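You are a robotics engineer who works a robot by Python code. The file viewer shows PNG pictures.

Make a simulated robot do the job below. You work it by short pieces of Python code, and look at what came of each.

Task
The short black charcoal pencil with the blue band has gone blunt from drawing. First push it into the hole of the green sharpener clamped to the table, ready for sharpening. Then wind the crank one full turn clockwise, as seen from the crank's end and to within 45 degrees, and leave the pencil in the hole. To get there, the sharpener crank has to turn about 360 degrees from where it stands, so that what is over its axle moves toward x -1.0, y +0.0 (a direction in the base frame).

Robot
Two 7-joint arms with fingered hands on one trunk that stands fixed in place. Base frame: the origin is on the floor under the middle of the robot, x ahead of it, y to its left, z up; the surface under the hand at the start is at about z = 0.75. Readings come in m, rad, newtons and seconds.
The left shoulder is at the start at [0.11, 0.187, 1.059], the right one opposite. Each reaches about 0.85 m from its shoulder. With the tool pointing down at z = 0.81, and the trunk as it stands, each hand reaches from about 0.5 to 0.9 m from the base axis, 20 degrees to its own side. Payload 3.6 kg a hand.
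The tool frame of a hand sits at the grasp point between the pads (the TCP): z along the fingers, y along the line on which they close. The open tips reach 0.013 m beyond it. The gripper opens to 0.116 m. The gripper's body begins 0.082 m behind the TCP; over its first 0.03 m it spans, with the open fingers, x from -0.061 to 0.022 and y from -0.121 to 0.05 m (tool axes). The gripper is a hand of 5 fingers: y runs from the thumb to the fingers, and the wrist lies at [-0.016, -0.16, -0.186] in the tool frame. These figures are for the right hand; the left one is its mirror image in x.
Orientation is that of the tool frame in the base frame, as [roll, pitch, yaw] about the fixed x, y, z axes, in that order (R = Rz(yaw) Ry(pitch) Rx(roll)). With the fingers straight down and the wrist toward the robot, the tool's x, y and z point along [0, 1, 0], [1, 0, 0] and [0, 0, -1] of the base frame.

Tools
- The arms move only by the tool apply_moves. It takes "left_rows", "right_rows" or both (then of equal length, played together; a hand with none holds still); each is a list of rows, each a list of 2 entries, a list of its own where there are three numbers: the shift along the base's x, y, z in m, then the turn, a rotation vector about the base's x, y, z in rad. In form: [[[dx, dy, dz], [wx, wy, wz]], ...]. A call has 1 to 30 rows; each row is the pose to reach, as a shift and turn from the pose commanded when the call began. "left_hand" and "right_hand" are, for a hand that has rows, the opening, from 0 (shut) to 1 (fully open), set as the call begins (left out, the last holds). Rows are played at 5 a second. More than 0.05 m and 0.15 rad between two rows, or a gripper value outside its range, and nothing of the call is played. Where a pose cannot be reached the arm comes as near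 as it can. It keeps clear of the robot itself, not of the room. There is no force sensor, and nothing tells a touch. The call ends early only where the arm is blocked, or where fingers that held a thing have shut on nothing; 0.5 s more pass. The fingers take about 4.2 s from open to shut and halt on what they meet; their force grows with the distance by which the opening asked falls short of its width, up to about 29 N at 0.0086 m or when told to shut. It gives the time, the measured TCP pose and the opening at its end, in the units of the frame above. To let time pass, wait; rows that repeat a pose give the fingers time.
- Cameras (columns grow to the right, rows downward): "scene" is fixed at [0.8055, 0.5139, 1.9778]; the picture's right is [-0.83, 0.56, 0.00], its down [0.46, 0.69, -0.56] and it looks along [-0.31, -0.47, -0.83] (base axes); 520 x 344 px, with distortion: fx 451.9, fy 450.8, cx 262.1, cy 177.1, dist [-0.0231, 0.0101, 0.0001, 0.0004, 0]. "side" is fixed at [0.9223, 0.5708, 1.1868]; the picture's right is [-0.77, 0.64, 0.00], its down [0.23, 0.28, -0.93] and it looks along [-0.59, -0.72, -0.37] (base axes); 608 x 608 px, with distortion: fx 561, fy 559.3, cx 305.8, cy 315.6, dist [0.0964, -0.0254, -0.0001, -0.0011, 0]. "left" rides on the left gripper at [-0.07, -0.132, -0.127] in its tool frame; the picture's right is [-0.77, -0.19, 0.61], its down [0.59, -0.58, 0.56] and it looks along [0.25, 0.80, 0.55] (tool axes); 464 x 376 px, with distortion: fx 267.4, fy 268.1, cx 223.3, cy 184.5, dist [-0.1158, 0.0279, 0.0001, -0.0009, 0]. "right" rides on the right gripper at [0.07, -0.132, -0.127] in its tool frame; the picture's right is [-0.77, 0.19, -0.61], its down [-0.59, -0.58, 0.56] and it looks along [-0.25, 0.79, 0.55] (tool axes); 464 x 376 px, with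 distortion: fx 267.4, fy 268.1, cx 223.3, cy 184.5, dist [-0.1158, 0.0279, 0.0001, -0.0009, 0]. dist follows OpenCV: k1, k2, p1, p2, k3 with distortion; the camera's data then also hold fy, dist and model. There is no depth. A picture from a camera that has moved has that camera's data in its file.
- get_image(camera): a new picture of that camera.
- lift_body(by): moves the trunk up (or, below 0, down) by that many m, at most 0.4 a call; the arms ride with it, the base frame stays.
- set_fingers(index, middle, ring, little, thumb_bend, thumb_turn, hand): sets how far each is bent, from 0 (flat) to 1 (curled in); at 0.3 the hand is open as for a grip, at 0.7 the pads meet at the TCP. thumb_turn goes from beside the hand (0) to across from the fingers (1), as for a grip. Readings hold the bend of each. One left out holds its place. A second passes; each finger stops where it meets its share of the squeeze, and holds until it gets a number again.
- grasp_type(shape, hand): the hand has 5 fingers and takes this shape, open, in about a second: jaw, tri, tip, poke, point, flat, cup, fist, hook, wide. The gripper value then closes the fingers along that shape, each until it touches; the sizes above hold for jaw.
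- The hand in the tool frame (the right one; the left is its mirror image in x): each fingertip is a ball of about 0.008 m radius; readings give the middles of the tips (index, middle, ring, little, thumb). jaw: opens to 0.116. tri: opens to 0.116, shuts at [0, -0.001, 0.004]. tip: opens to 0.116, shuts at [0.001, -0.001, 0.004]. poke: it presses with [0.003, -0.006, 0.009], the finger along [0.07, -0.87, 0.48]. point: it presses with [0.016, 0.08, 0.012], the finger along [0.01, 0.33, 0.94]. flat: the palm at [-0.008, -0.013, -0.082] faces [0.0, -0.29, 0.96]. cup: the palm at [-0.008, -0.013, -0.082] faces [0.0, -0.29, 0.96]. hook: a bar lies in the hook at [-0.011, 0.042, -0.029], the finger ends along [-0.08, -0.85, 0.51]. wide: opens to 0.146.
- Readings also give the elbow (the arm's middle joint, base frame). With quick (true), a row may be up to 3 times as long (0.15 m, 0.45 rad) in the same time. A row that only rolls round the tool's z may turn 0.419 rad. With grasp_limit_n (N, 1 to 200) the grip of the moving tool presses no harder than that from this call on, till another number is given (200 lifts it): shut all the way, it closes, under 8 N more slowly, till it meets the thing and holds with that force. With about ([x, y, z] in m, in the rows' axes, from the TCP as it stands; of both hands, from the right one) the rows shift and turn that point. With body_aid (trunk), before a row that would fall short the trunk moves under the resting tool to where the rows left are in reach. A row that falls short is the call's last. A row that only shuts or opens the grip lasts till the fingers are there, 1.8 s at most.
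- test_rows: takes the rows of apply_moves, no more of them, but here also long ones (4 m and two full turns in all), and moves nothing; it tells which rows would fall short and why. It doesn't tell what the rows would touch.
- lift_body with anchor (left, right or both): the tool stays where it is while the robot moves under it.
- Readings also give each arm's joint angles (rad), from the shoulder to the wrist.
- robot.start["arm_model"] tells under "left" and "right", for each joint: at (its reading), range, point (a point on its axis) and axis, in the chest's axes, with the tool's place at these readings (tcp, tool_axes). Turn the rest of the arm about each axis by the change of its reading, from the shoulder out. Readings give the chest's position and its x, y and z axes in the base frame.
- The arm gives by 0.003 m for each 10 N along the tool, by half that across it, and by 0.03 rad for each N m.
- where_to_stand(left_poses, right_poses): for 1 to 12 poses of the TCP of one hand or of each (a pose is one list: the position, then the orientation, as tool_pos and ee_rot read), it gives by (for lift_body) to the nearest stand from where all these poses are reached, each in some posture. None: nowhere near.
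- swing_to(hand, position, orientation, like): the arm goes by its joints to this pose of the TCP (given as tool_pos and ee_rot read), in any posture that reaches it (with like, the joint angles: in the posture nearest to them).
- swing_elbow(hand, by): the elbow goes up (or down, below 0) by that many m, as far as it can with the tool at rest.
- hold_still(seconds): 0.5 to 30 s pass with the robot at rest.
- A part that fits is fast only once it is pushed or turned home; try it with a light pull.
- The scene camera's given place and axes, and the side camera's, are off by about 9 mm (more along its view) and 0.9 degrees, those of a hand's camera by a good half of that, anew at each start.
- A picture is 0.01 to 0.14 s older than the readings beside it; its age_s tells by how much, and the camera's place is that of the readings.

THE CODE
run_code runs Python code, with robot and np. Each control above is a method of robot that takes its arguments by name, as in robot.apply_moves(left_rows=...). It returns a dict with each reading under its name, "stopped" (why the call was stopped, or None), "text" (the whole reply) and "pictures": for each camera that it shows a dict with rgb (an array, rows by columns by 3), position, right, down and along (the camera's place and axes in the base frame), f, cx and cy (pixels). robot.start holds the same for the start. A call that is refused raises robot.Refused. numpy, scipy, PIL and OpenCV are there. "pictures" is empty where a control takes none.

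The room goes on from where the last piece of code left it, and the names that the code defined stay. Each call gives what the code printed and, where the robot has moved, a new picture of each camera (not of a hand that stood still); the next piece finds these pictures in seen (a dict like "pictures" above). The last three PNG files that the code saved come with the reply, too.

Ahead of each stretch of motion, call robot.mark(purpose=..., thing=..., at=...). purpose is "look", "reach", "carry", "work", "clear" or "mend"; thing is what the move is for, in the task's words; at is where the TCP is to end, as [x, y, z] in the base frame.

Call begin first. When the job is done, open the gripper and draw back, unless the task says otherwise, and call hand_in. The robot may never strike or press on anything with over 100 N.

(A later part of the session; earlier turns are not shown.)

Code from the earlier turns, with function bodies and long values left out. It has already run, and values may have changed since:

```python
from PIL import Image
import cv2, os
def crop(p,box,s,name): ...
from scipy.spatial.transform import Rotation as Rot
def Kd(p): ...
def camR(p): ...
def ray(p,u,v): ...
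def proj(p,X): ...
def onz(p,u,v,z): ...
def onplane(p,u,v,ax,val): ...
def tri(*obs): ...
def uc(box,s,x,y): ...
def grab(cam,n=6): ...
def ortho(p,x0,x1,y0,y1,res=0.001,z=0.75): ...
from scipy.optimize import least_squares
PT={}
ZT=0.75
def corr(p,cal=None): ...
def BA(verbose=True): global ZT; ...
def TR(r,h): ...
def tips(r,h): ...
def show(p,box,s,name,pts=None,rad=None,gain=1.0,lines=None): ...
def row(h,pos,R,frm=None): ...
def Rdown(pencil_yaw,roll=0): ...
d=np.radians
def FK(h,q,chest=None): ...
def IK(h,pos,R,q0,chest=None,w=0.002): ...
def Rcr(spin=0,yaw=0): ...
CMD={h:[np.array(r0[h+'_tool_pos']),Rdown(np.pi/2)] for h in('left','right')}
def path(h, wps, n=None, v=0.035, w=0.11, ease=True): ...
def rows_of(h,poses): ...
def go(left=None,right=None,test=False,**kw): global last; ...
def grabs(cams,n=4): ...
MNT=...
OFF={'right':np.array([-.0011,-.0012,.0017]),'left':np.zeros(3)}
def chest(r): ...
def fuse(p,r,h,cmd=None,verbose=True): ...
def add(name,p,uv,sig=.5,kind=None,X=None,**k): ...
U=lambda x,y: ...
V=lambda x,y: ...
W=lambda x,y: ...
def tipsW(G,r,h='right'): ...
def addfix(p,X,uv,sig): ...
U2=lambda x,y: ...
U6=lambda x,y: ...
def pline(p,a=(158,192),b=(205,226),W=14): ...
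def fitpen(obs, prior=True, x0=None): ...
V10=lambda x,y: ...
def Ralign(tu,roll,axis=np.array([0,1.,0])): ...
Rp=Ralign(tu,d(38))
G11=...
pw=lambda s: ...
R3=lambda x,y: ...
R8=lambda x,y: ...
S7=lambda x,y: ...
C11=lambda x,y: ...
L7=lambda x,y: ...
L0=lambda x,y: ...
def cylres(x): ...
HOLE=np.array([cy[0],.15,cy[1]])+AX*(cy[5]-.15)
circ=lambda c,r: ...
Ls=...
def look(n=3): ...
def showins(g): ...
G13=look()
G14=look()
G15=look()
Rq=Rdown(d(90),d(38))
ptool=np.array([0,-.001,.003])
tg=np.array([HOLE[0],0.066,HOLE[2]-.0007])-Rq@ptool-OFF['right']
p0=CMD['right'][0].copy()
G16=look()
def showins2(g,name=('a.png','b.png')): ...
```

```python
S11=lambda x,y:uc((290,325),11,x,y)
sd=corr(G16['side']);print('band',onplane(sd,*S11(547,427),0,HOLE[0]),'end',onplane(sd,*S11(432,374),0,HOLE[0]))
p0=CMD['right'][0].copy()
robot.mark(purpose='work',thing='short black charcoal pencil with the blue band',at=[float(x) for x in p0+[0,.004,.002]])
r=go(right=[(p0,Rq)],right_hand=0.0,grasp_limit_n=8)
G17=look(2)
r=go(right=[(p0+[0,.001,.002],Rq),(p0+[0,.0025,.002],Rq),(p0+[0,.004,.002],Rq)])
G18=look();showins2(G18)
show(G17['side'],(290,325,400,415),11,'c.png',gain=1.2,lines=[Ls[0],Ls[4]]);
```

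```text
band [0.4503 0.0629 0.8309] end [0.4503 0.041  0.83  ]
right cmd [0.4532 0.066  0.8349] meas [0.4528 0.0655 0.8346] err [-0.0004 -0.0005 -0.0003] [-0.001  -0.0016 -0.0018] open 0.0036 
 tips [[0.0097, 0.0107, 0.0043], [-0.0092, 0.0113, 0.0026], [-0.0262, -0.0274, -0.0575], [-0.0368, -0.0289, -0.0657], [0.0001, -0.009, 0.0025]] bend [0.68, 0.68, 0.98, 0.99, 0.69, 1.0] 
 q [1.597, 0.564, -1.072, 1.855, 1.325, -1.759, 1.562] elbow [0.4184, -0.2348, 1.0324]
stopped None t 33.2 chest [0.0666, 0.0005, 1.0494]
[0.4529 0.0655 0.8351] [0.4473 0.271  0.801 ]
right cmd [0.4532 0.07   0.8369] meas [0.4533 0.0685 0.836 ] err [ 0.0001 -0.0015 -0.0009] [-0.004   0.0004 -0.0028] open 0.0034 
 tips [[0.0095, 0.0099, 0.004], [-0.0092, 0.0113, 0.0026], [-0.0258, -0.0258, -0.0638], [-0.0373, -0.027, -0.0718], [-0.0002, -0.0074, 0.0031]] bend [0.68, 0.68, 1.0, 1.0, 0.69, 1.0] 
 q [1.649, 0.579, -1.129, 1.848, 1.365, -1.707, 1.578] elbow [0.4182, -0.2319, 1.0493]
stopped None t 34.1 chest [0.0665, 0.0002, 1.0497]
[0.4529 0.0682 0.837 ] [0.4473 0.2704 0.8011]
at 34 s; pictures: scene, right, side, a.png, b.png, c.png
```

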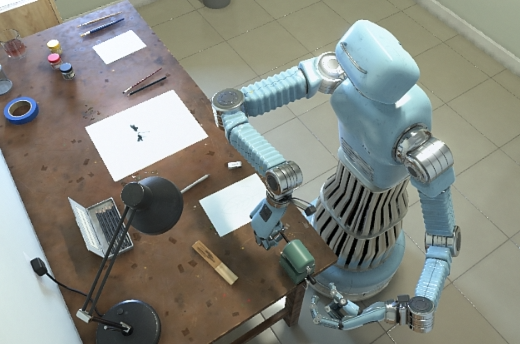

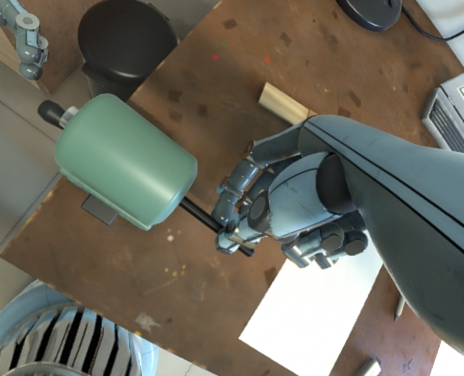

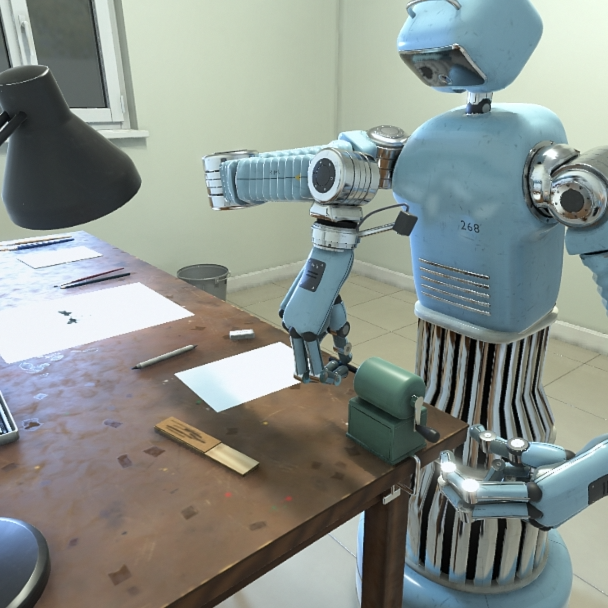

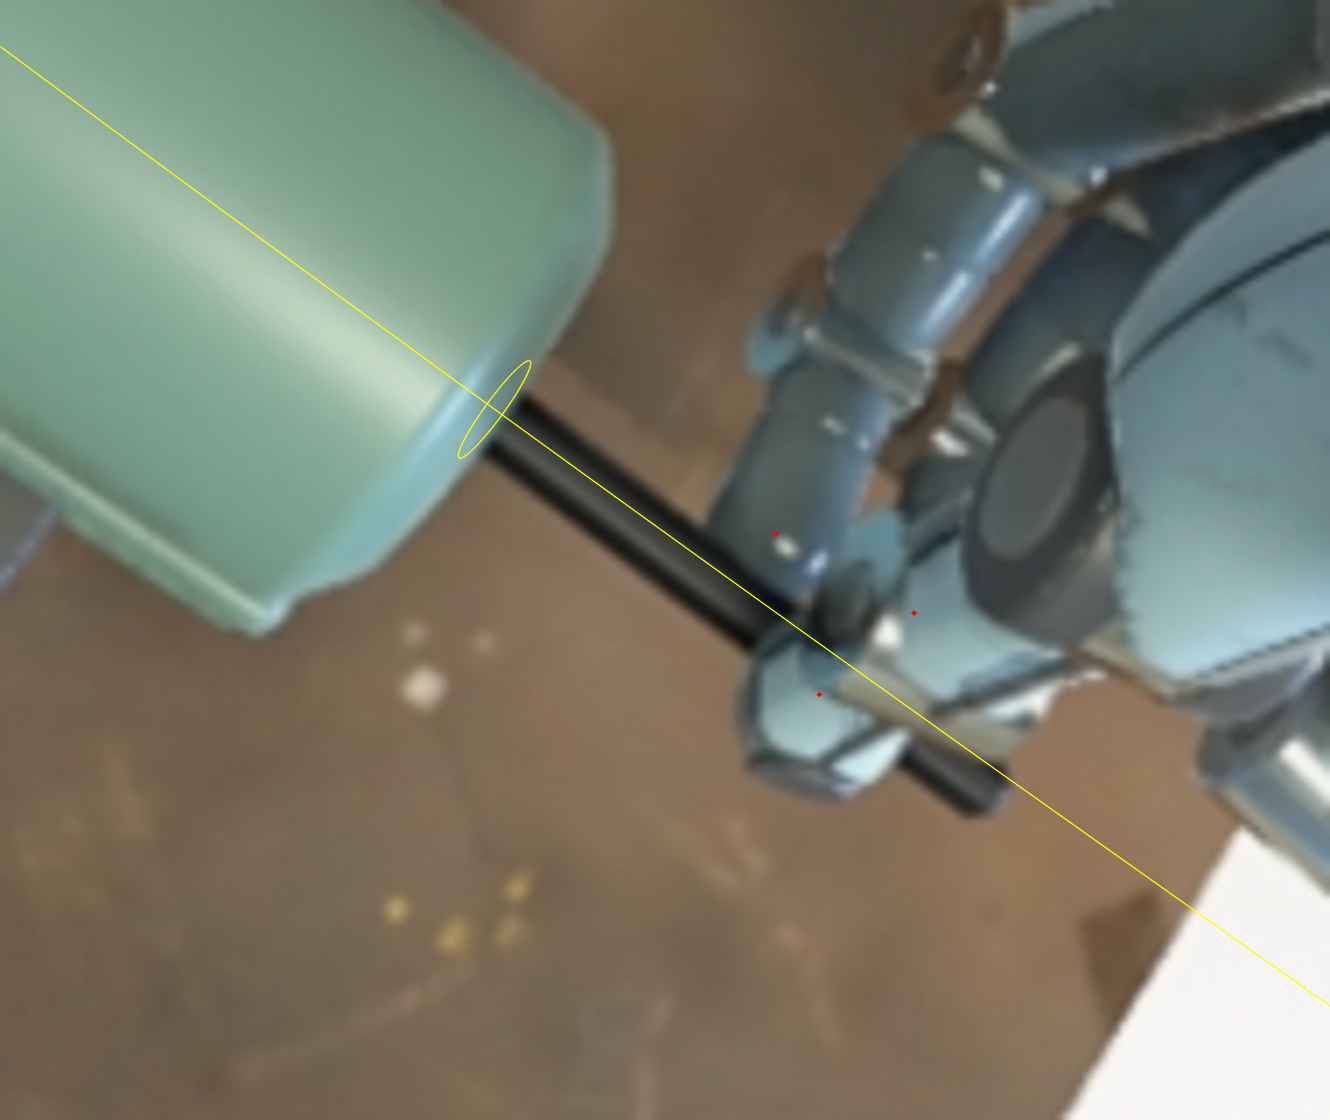

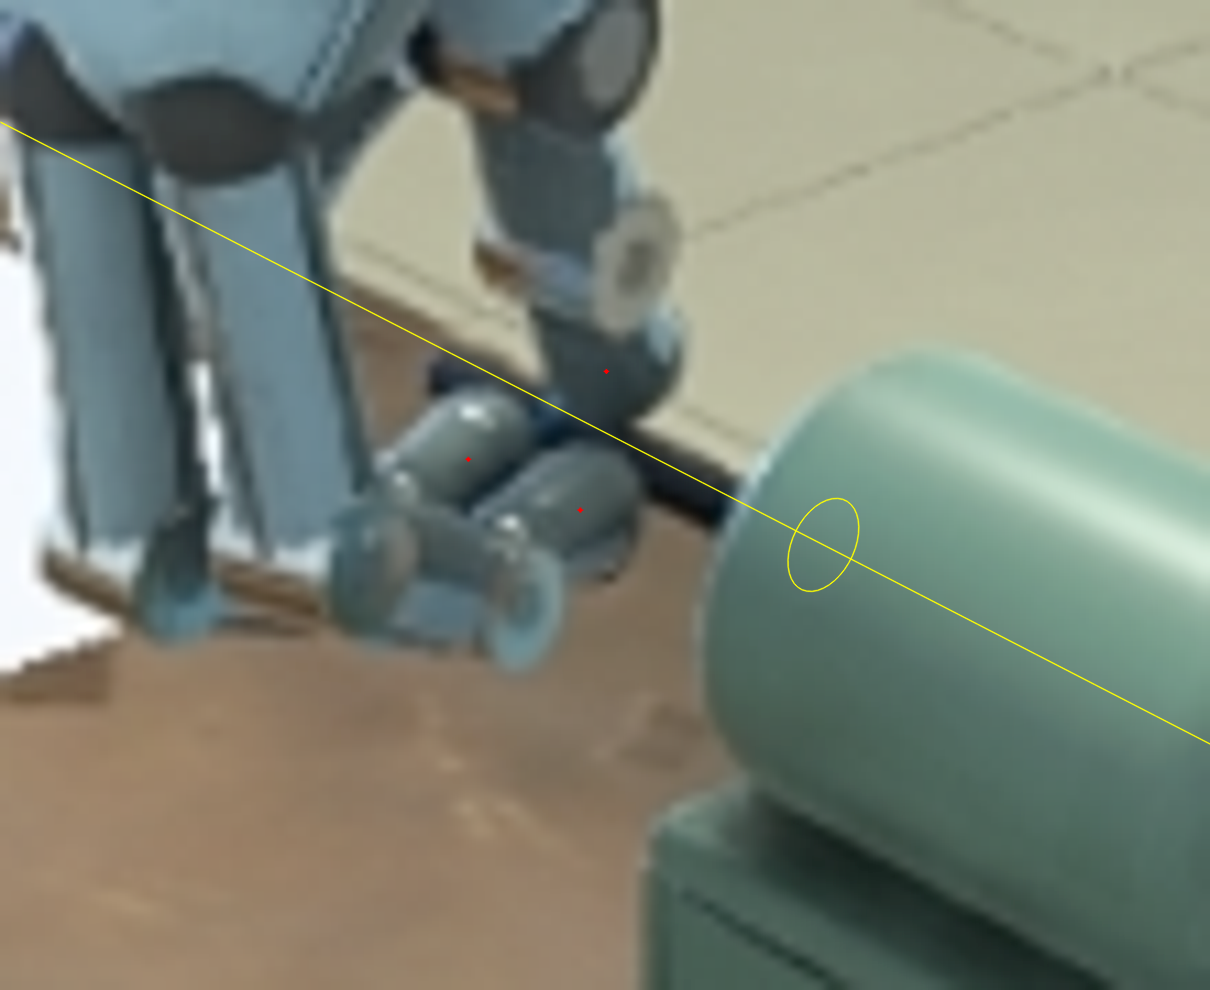

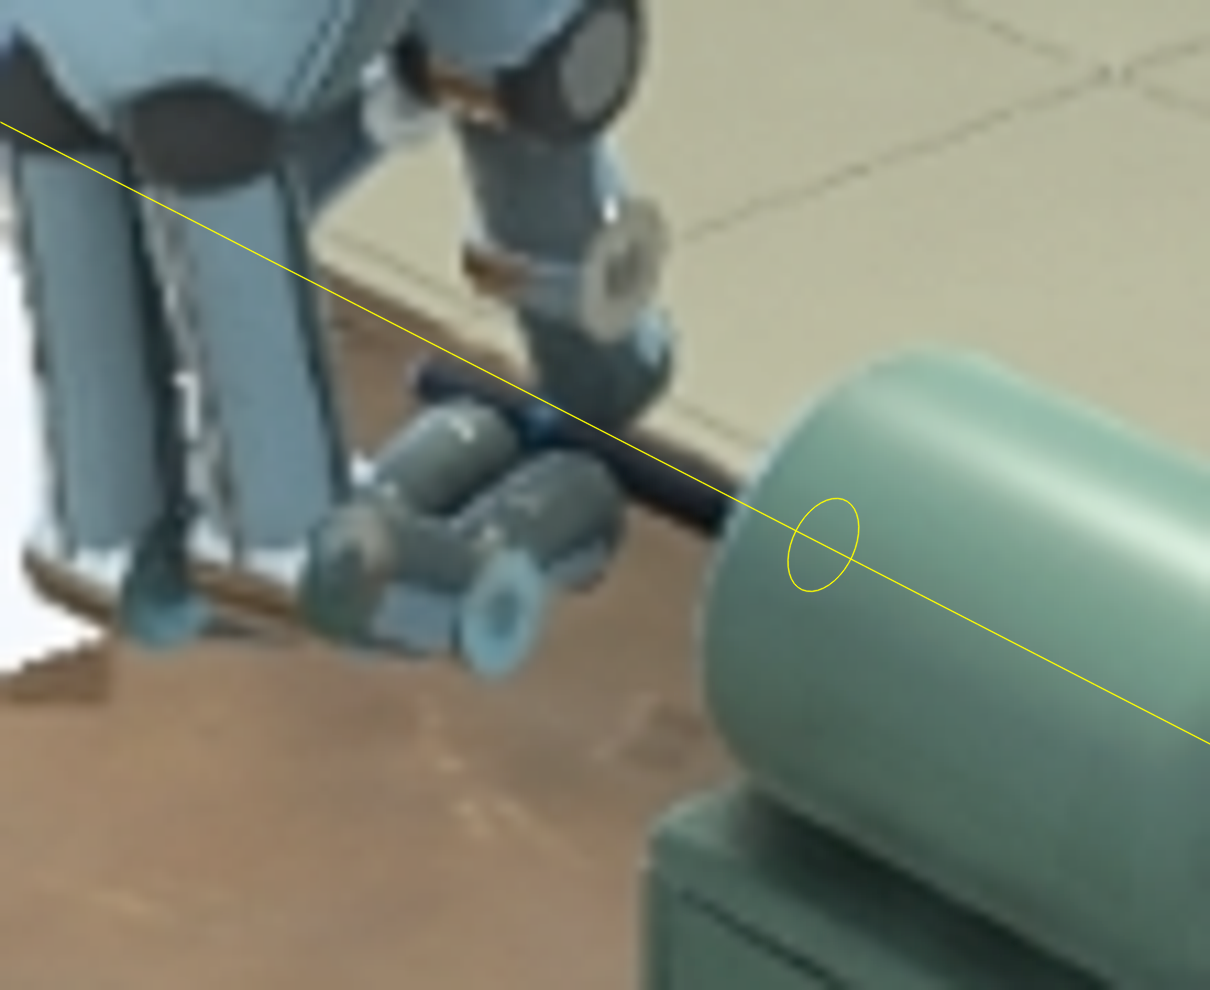

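```python
def vispose(g,ref=None):
    # hand shift from table features in the right camera
    p=g['right'];q=corr(p);gray=p['rgb'].astype(np.float32)
    ref=ref or G11
    out=[]
    for X in [PT['w1']['X'],PT['t10']['X'],PT['t9']['X'],PT['s1']['X'],PT['s2']['X'],PT['pc']['X'],onz(corr(G11['right']),*R3(300,672),ZT),PT['t7']['X'],PT['t4']['X']]:
        a=ortho(corr(ref['right']),X[0]-.012,X[0]+.012,X[1]-.012,X[1]+.012,.0002,ZT);b=ortho(q,X[0]-.016,X[0]+.016,X[1]-.016,X[1]+.016,.0002,ZT)
        m=cv2.matchTemplate(b,a,cv2.TM_CCOEFF_NORMED);_,mx,_,l=cv2.minMaxLoc(m)
        if mx>.7: out.append((X,proj(q,X-np.array([l[1]-20,l[0]-20,0])*.0002)[0]))
    def mk(x):
        pp=dict(p);Rm=Rot.from_rotvec(x[3:]).as_matrix()@p['R'];tm=p['tcp']+x[:3]
        pp['tcp']=tm;pp['R']=Rm;pp['position']=tm+Rm@MNT['right'][0];pp['right'],pp['down'],pp['along']=(Rm@MNT['right'][1]).T;return pp
    f=lambda x:np.r_[((proj(corr(mk(x)),[o[0] for o in out])-np.array([o[1] for o in out]))/.3).ravel(),x[:3]/.002,x[3:]/.001]
    s=least_squares(f,np.zeros(6),x_scale=.001,loss='soft_l1');return mk(s.x),len(out)
VP={}
for n,g in dict(G13=G13,G14=G14,G15=G15,G16=G16,G17=G17,G18=G18).items():
    VP[n],k=vispose(g);print(n,k,VP[n]['tcp'],g['right']['tcp'])
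a=[show(g['right'],(205,220,275,280),7,'a.png',gain=1.4) for g in(G14,G15,G17,G18)]
Image.fromarray(np.vstack([np.hstack(a[:2]),np.hstack(a[2:])])).save('a.png')
a=[show(g['side'],(320,345,360,380),14,'b.png',gain=1.4) for g in(G14,G15,G17,G18)]
Image.fromarray(np.vstack([np.hstack(a[:2]),np.hstack(a[2:])])).save('b.png')
```

```text
G13 8 [0.4584 0.0535 0.8404] [0.4583 0.0545 0.8411]
G14 8 [0.4585 0.0654 0.8413] [0.4585 0.0661 0.8412]
G15 8 [0.4589 0.0743 0.8412] [0.4588 0.0742 0.8408]
G16 8 [0.4529 0.0645 0.8353] [0.4528 0.0654 0.8353]
G17 8 [0.453  0.0649 0.8351] [0.4529 0.0655 0.8351]
G18 8 [0.4529 0.0672 0.8369] [0.4529 0.0682 0.837 ]
at 34 s; pictures: a.png, b.png
```

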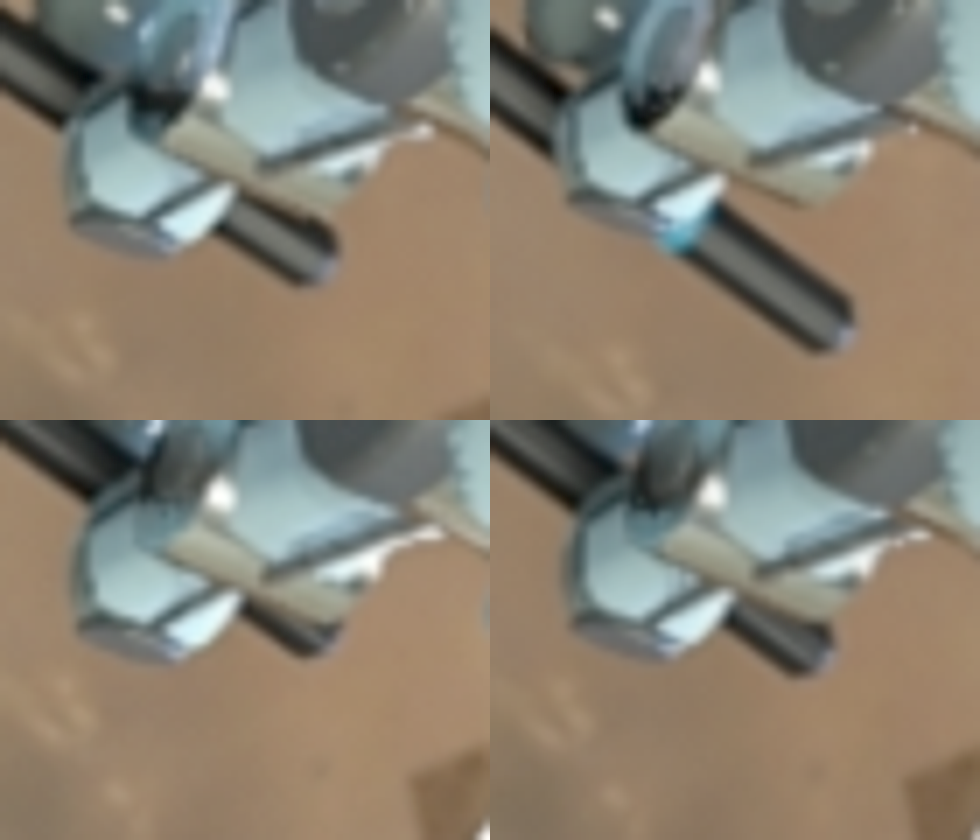

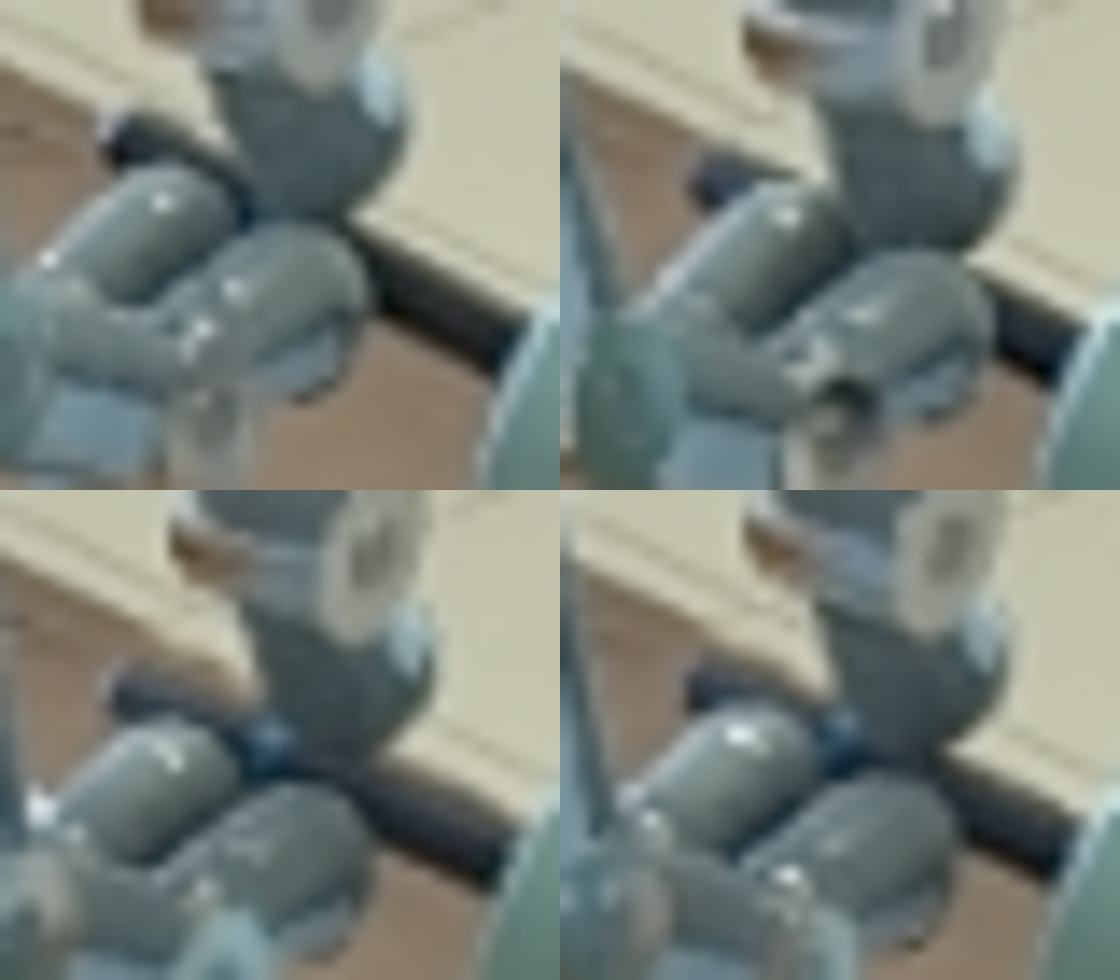

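```python
for n,g,a,b in(('G14',G14,(323,268),(112,133)),('G15',G15,(350,335),(135,175)),('G17',G17,(328,214),(113,200)),('G18',G18,(332,237),(133,195))):
    X,e=tri((corr(VP[n]),*uc((205,220),7,*a)),(corr(g['side']),*uc((320,345),14,*b)));print(n,X,e,'depth',X[1]+.1152-HOLE[1],'tool',(X-VP[n]['tcp'])@VP[n]['R'])
```

```text
G14 [0.4501 0.0381 0.8359] [0.0001, 0.0001] depth 0.04138723221428013 tool [-0.0277 -0.0048  0.0074]
G15 [0.4467 0.0376 0.8299] [0.0, 0.0] depth 0.04093046130068649 tool [-0.0375 -0.0048  0.0138]
G17 [0.4503 0.0383 0.8285] [0.0, 0.0] depth 0.04155168363901278 tool [-0.0266  0.0019  0.0069]
G18 [0.4482 0.0383 0.8288] [0.0006, 0.0006] depth 0.04160521963085213 tool [-0.0289  0.0015  0.0093]
at 34 s; pictures: none, as the robot has not moved
```

```python
OFF['right']=np.array([-0.0003,-0.0011,0.0003])
p0=CMD['right'][0].copy();tg=np.array([0.4511,0.065,0.8320])
robot.mark(purpose='mend',thing='short black charcoal pencil with the blue band',at=[float(x) for x in tg])
r=go(right=[(p0+[0,-.002,0],Rq),(p0+[0,-.003,-.001],Rq),(tg,Rq)],right_hand=0.16)
G19=look(2)
r=go(right=[(tg,Rq)],right_hand=0.0,grasp_limit_n=18)
r=go(right=[(tg+[.0002,0,.0017],Rq),(tg+[.0004,0,.0034],Rq)])
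G20=look();showins2(G20)
show(G19['side'],(290,325,400,415),11,'c.png',gain=1.2,lines=[Ls[0],Ls[4]]);
VP['G20']=vispose(G20)[0];print(VP['G20']['tcp'])
```

```text
right cmd [0.4511 0.065  0.832 ] meas [0.4494 0.0662 0.8315] err [-0.0017  0.0012 -0.0005] [-0.002  -0.0006  0.0002] open 0.0163 
 tips [[0.0102, 0.0168, 0.0032], [-0.0089, 0.0171, 0.0041], [-0.0248, -0.0258, -0.0565], [-0.0377, -0.0294, -0.0665], [0.0003, -0.0191, 0.0029]] bend [0.63, 0.63, 0.97, 1.0, 0.65, 1.0] 
 q [1.635, 0.586, -1.133, 1.866, 1.356, -1.702, 1.583] elbow [0.4195, -0.2369, 1.0399]
stopped None t 35.1 chest [0.0664, 0.0007, 1.0497]
[0.45   0.0655 0.8316] [0.4473 0.2708 0.8013]
right cmd [0.4511 0.065  0.832 ] meas [0.4504 0.067  0.8314] err [-0.0007  0.002  -0.0006] [-0.002  -0.0006 -0.0018] open 0.0034 
 tips [[0.009, 0.0092, 0.0047], [-0.009, 0.0101, 0.004], [-0.0267, -0.027, -0.0574], [-0.0368, -0.0279, -0.0658], [-0.0009, -0.009, 0.0033]] bend [0.69, 0.69, 0.98, 0.99, 0.69, 1.0] 
 q [1.635, 0.586, -1.133, 1.868, 1.356, -1.702, 1.585] elbow [0.4182, -0.2372, 1.0411]
stopped None t 36.4 chest [0.0665, 0.0006, 1.0497]
right cmd [0.4515 0.065  0.8354] meas [0.4497 0.0656 0.8346] err [-0.0018  0.0006 -0.0008] [-0.003   0.0004 -0.0008] open 0.0033 
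 tips [[0.0097, 0.0089, 0.0042], [-0.009, 0.0088, 0.0044], [-0.0264, -0.0255, -0.065], [-0.0374, -0.0266, -0.0712], [-0.0009, -0.009, 0.0033]] bend [0.69, 0.7, 1.0, 1.0, 0.69, 1.0] 
 q [1.639, 0.588, -1.127, 1.869, 1.361, -1.707, 1.585] elbow [0.4186, -0.2378, 1.0442]
stopped None t 37.3 chest [0.0666, 0.0006, 1.0497]
[0.4501 0.0648 0.8348] [0.4476 0.2704 0.8012]
[0.4504 0.0647 0.8344]
at 37 s; pictures: scene, side, a.png, b.png, c.png
```

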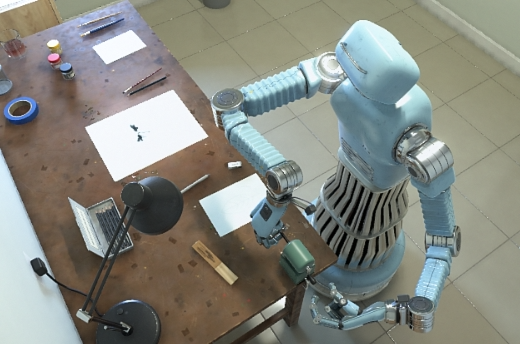

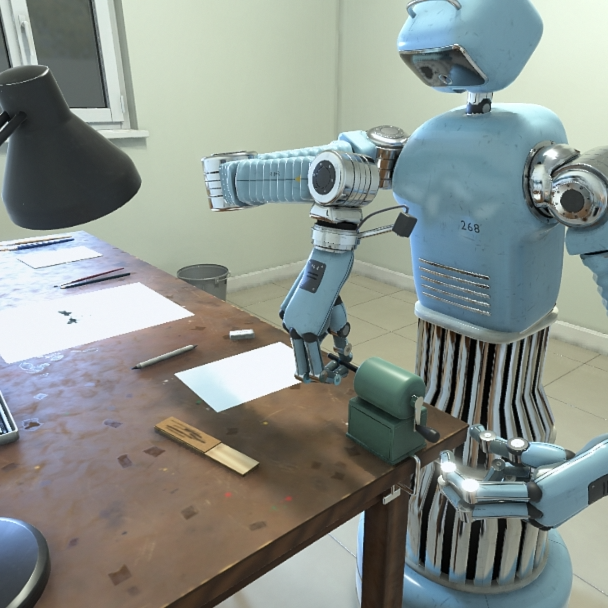

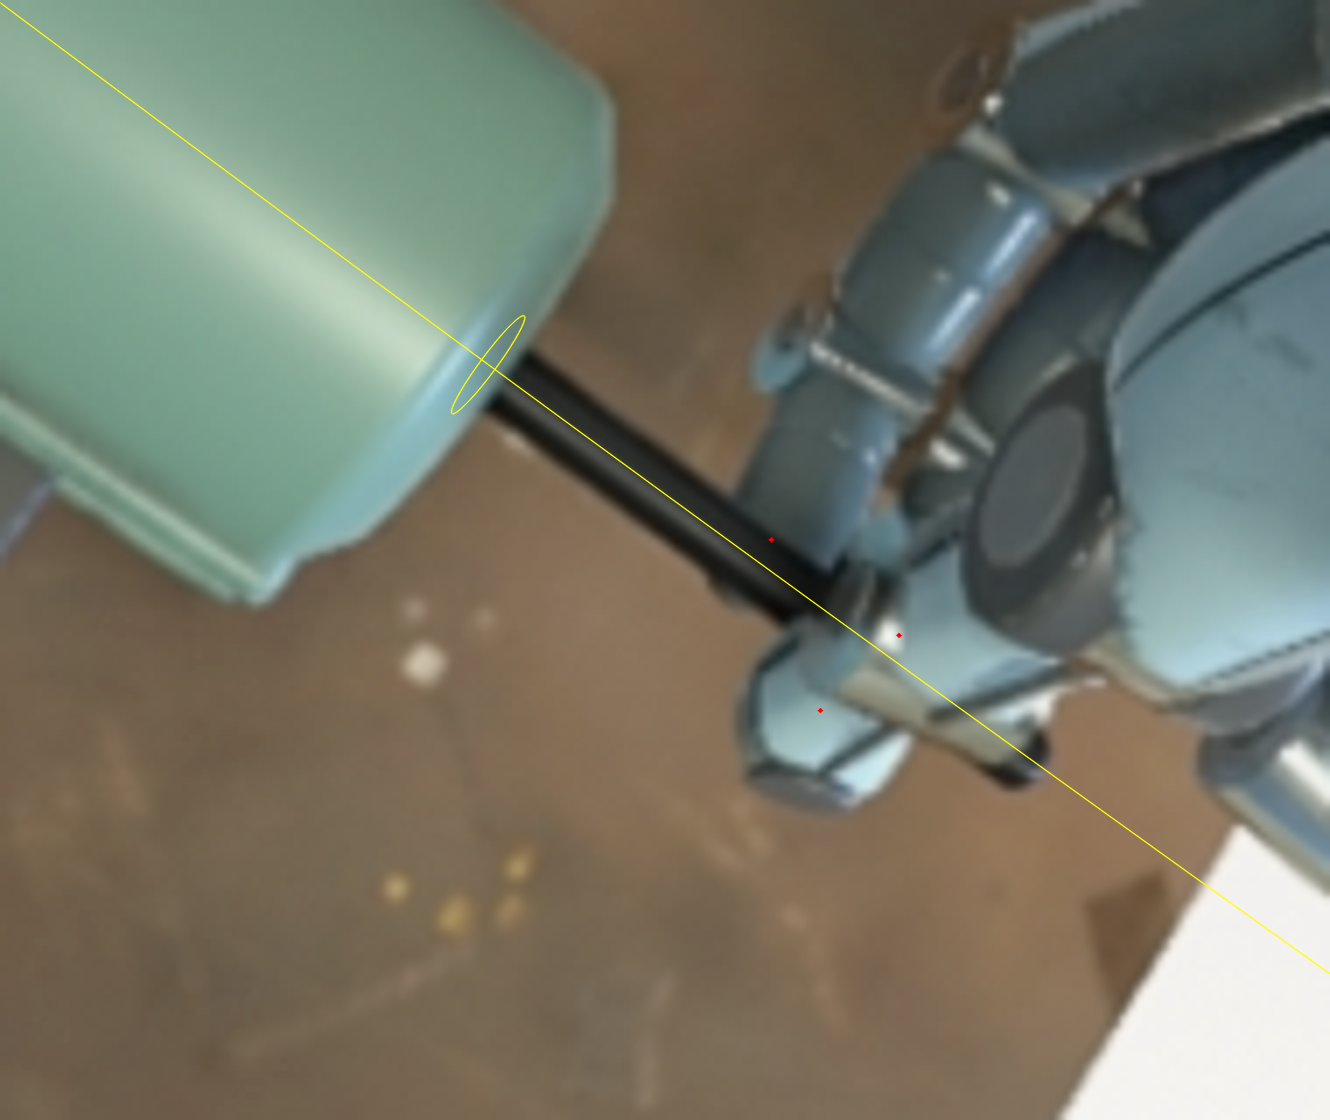

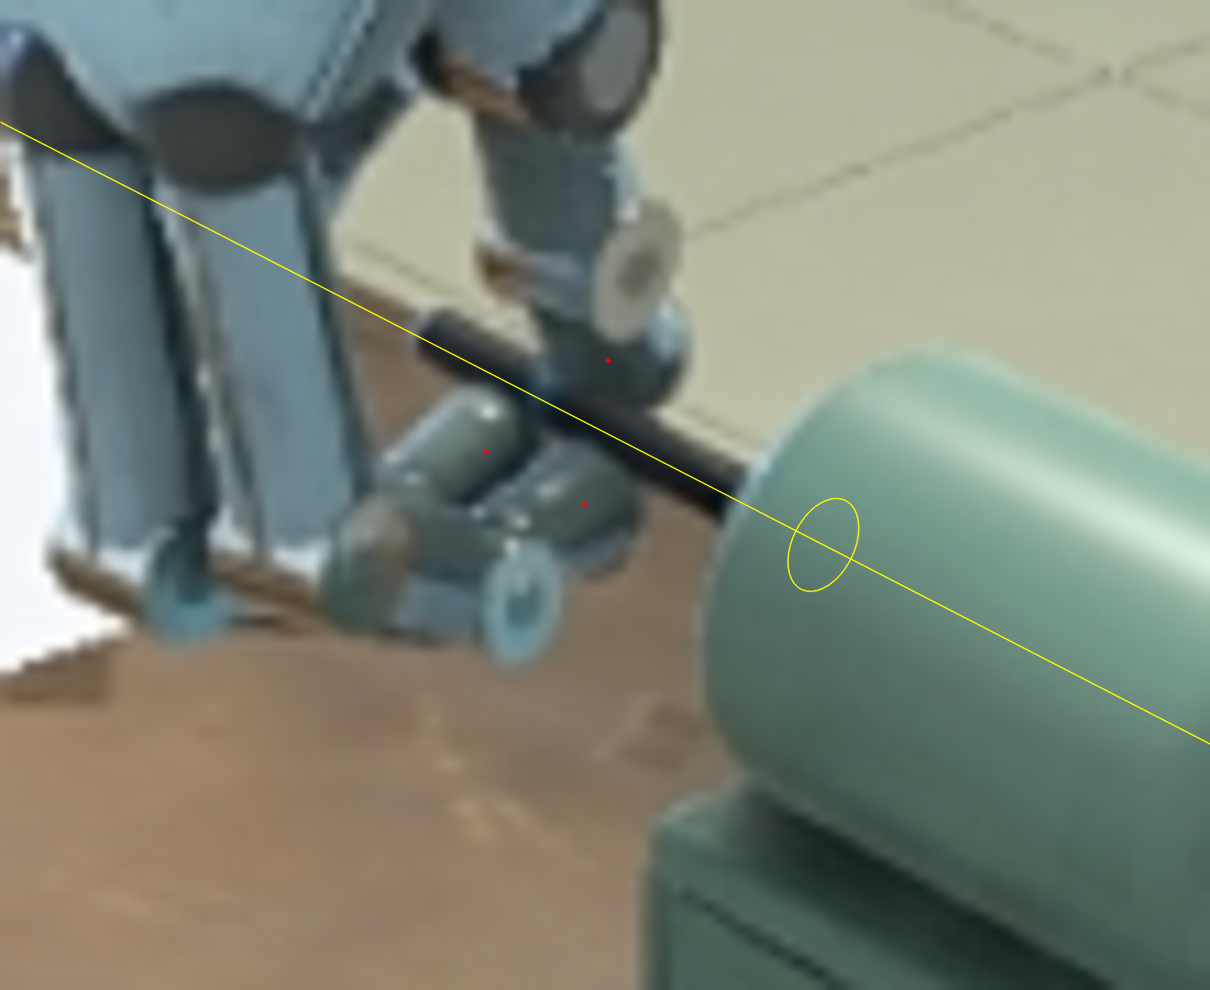

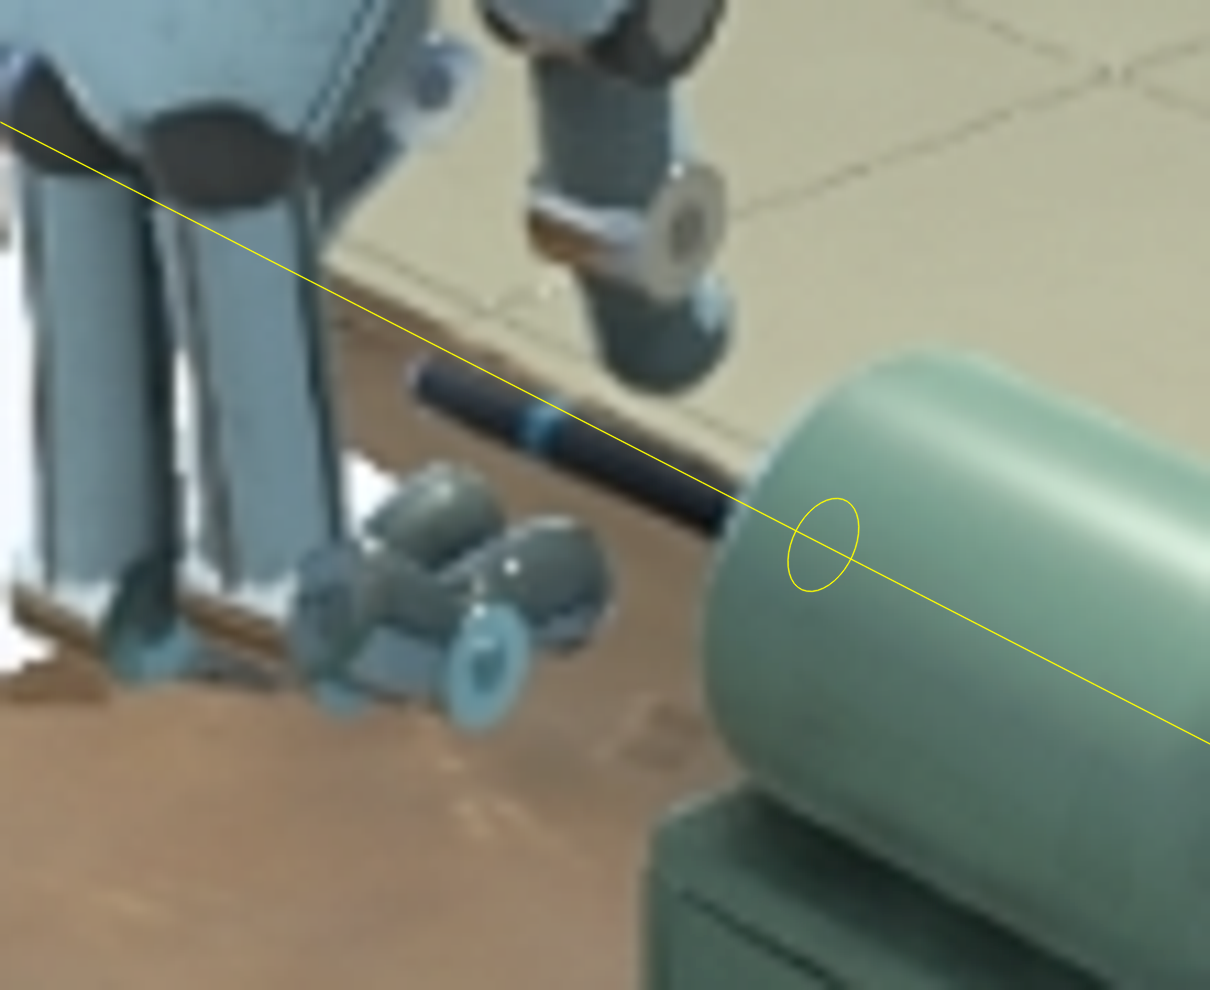

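```python
p0=CMD['right'][0].copy();p_unl=p0.copy()
robot.mark(purpose='work',thing='short black charcoal pencil with the blue band',at=[float(x) for x in p0+[0,.006,-.0006]])
r=go(right=[(p0+[0,y,-.0006],Rq) for y in(.002,.004,.006)])
G21=look();showins2(G21)
VP['G21']=vispose(G21)[0];print(VP['G21']['tcp'])
a=[show(g['right'],(205,220,285,280),7,'c.png',gain=1.4) for g in(G20,G21)]
b=[show(g['side'],(320,345,360,380),14,'c.png',gain=1.4) for g in(G20,G21)]
Image.fromarray(np.vstack([np.hstack(a),np.hstack(b)])).save('c.png')
```

```text
right cmd [0.4515 0.071  0.8348] meas [0.4501 0.0671 0.8328] err [-0.0014 -0.0039 -0.002 ] [-0.005  -0.0006 -0.0028] open 0.0033 
 tips [[0.0091, 0.0082, 0.0037], [-0.009, 0.0088, 0.0044], [-0.0262, -0.0251, -0.0651], [-0.0379, -0.0265, -0.0719], [-0.0009, -0.009, 0.0033]] bend [0.7, 0.7, 1.0, 1.0, 0.69, 1.0] 
 q [1.641, 0.578, -1.131, 1.857, 1.358, -1.709, 1.583] elbow [0.4167, -0.2361, 1.0442]
stopped None t 38.1 chest [0.0665, -0.0001, 1.0497]
[0.4507 0.0673 0.8335] [0.4477 0.2705 0.8016]
[0.4511 0.0657 0.8335]
at 38 s; pictures: scene, side, a.png, b.png, c.png
```

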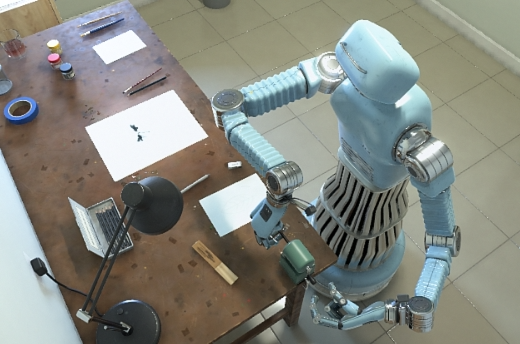

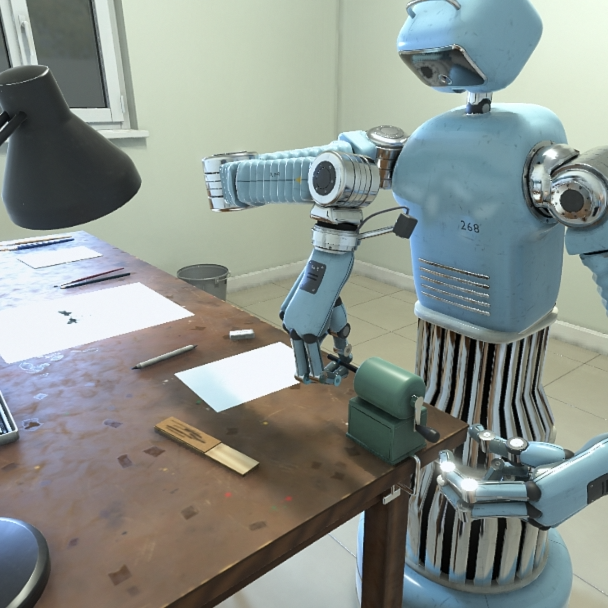

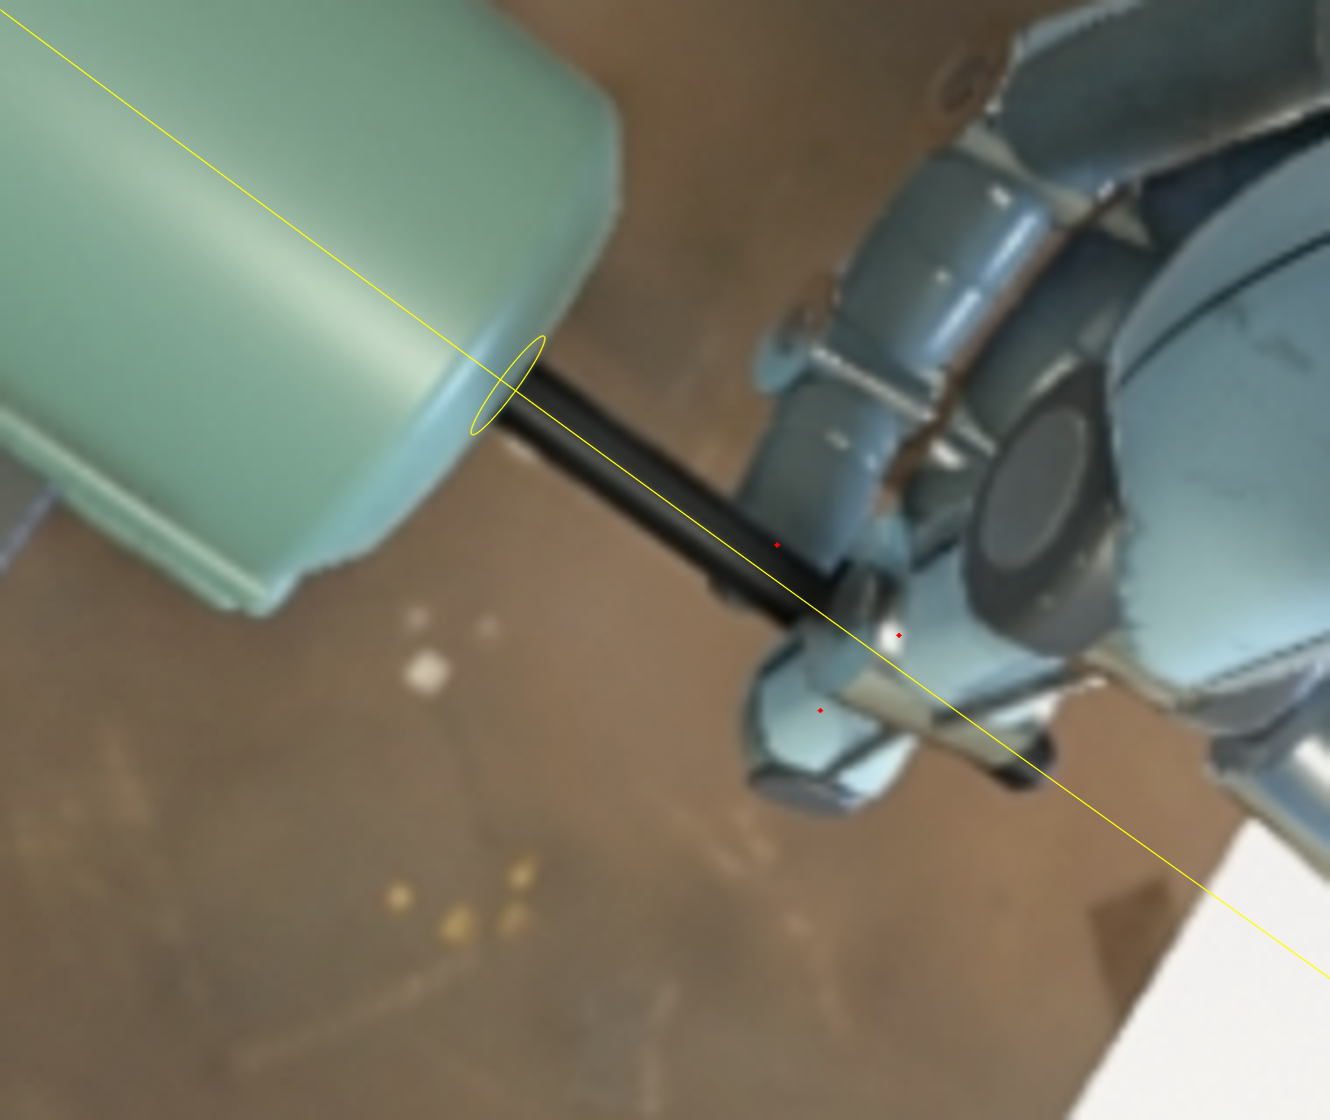

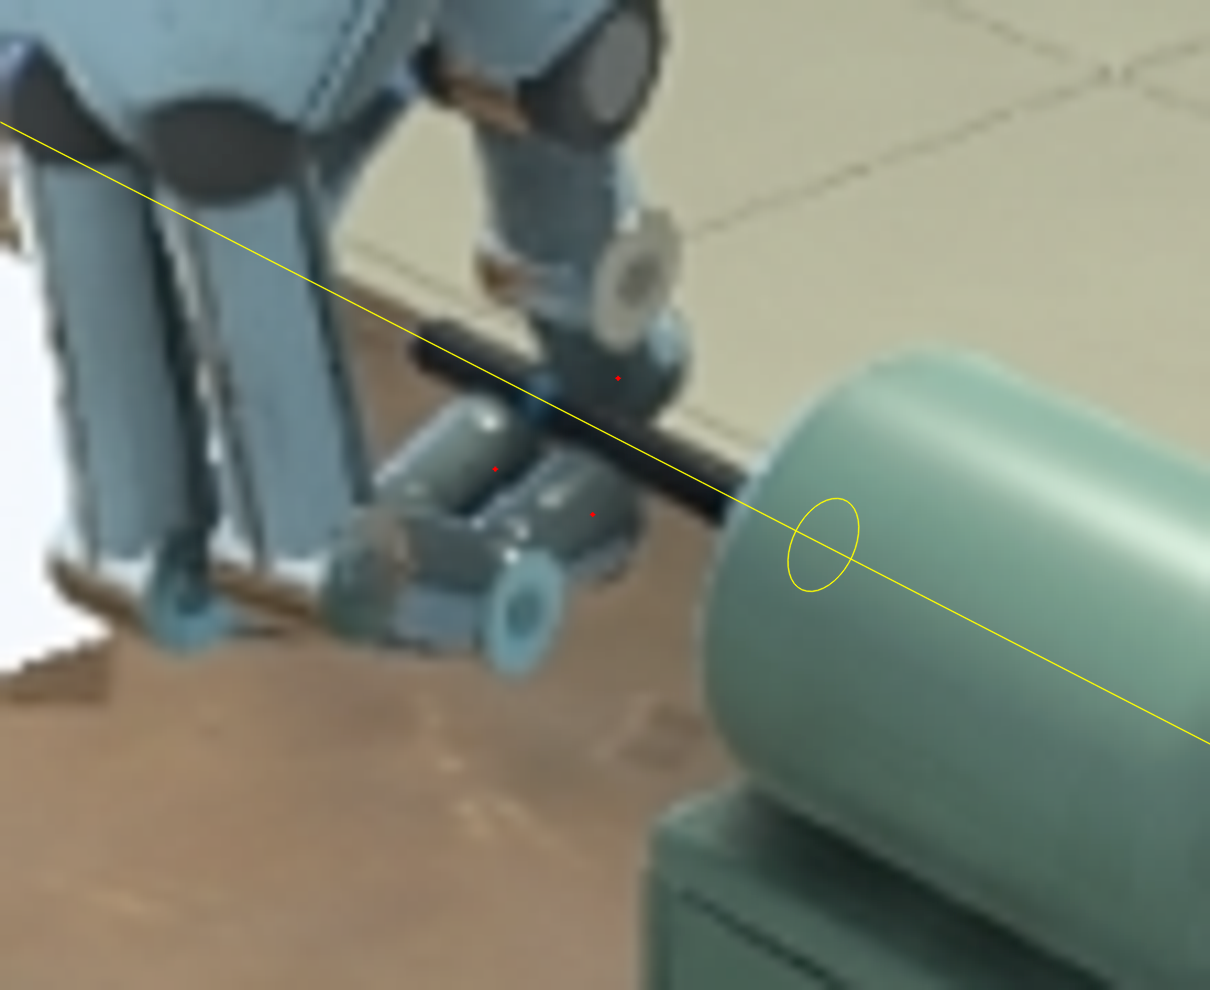

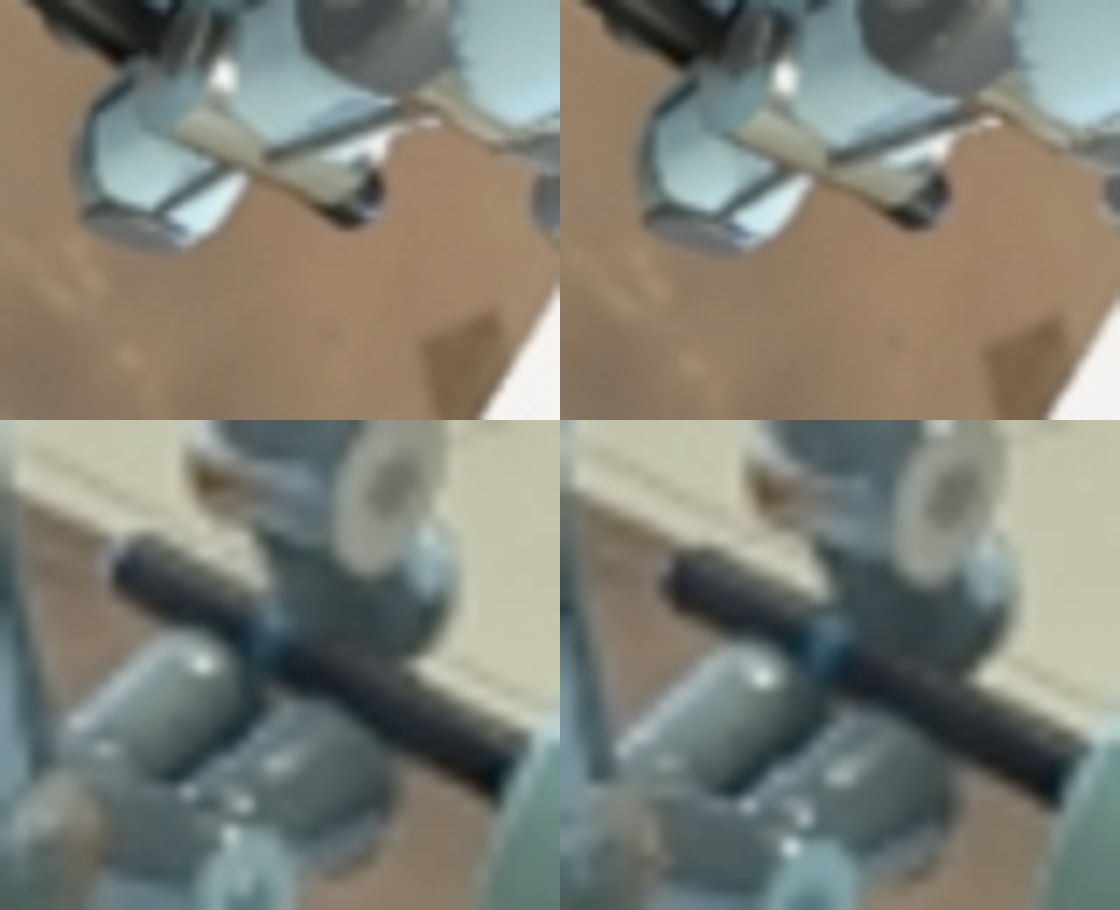

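```python
tg=p_unl+[0,.0005,-.0006]
robot.mark(purpose='clear',thing='short black charcoal pencil with the blue band',at=[float(x) for x in tg])
r=go(right=[(tg,Rq)])
r=go(right=[(tg+[0,0,-.001],Rq)]*2,right_hand=0.3)
G22=look();showins2(G22)
```

```text
right cmd [0.4515 0.0655 0.8348] meas [0.4459 0.0668 0.8336] err [-0.0056  0.0013 -0.0012] [-0.003   0.0024  0.0052] open 0.0002 
 tips [[0.0091, 0.0061, 0.0047], [-0.0093, 0.0068, 0.0041], [-0.0262, -0.0251, -0.0651], [-0.0379, -0.0265, -0.0719], [-0.001, -0.004, 0.0013]] bend [0.7, 0.7, 1.0, 1.0, 0.7, 1.0] 
 q [1.637, 0.586, -1.129, 1.873, 1.361, -1.707, 1.587] elbow [0.4198, -0.2343, 1.0393]
stopped None t 38.7 chest [0.0654, 0.0005, 1.0503]
right cmd [0.4515 0.0655 0.8338] meas [0.4497 0.0656 0.8335] err [-0.0018  0.0001 -0.0003] [-0.003  -0.0016 -0.0008] open 0.024 
 tips [[0.0094, 0.0273, 0.003], [-0.0093, 0.027, 0.0043], [-0.0263, -0.0262, -0.0554], [-0.0365, -0.0279, -0.0636], [-0.0003, -0.027, 0.0065]] bend [0.56, 0.57, 0.97, 0.98, 0.67, 1.0] 
 q [1.637, 0.586, -1.127, 1.868, 1.358, -1.707, 1.585] elbow [0.4199, -0.2356, 1.0403]
stopped None t 39.7 chest [0.0666, 0.0003, 1.0493]
[0.4499 0.0648 0.8336] [0.447  0.2702 0.8007]
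at 40 s; pictures: scene, right, side, a.png, b.png
```

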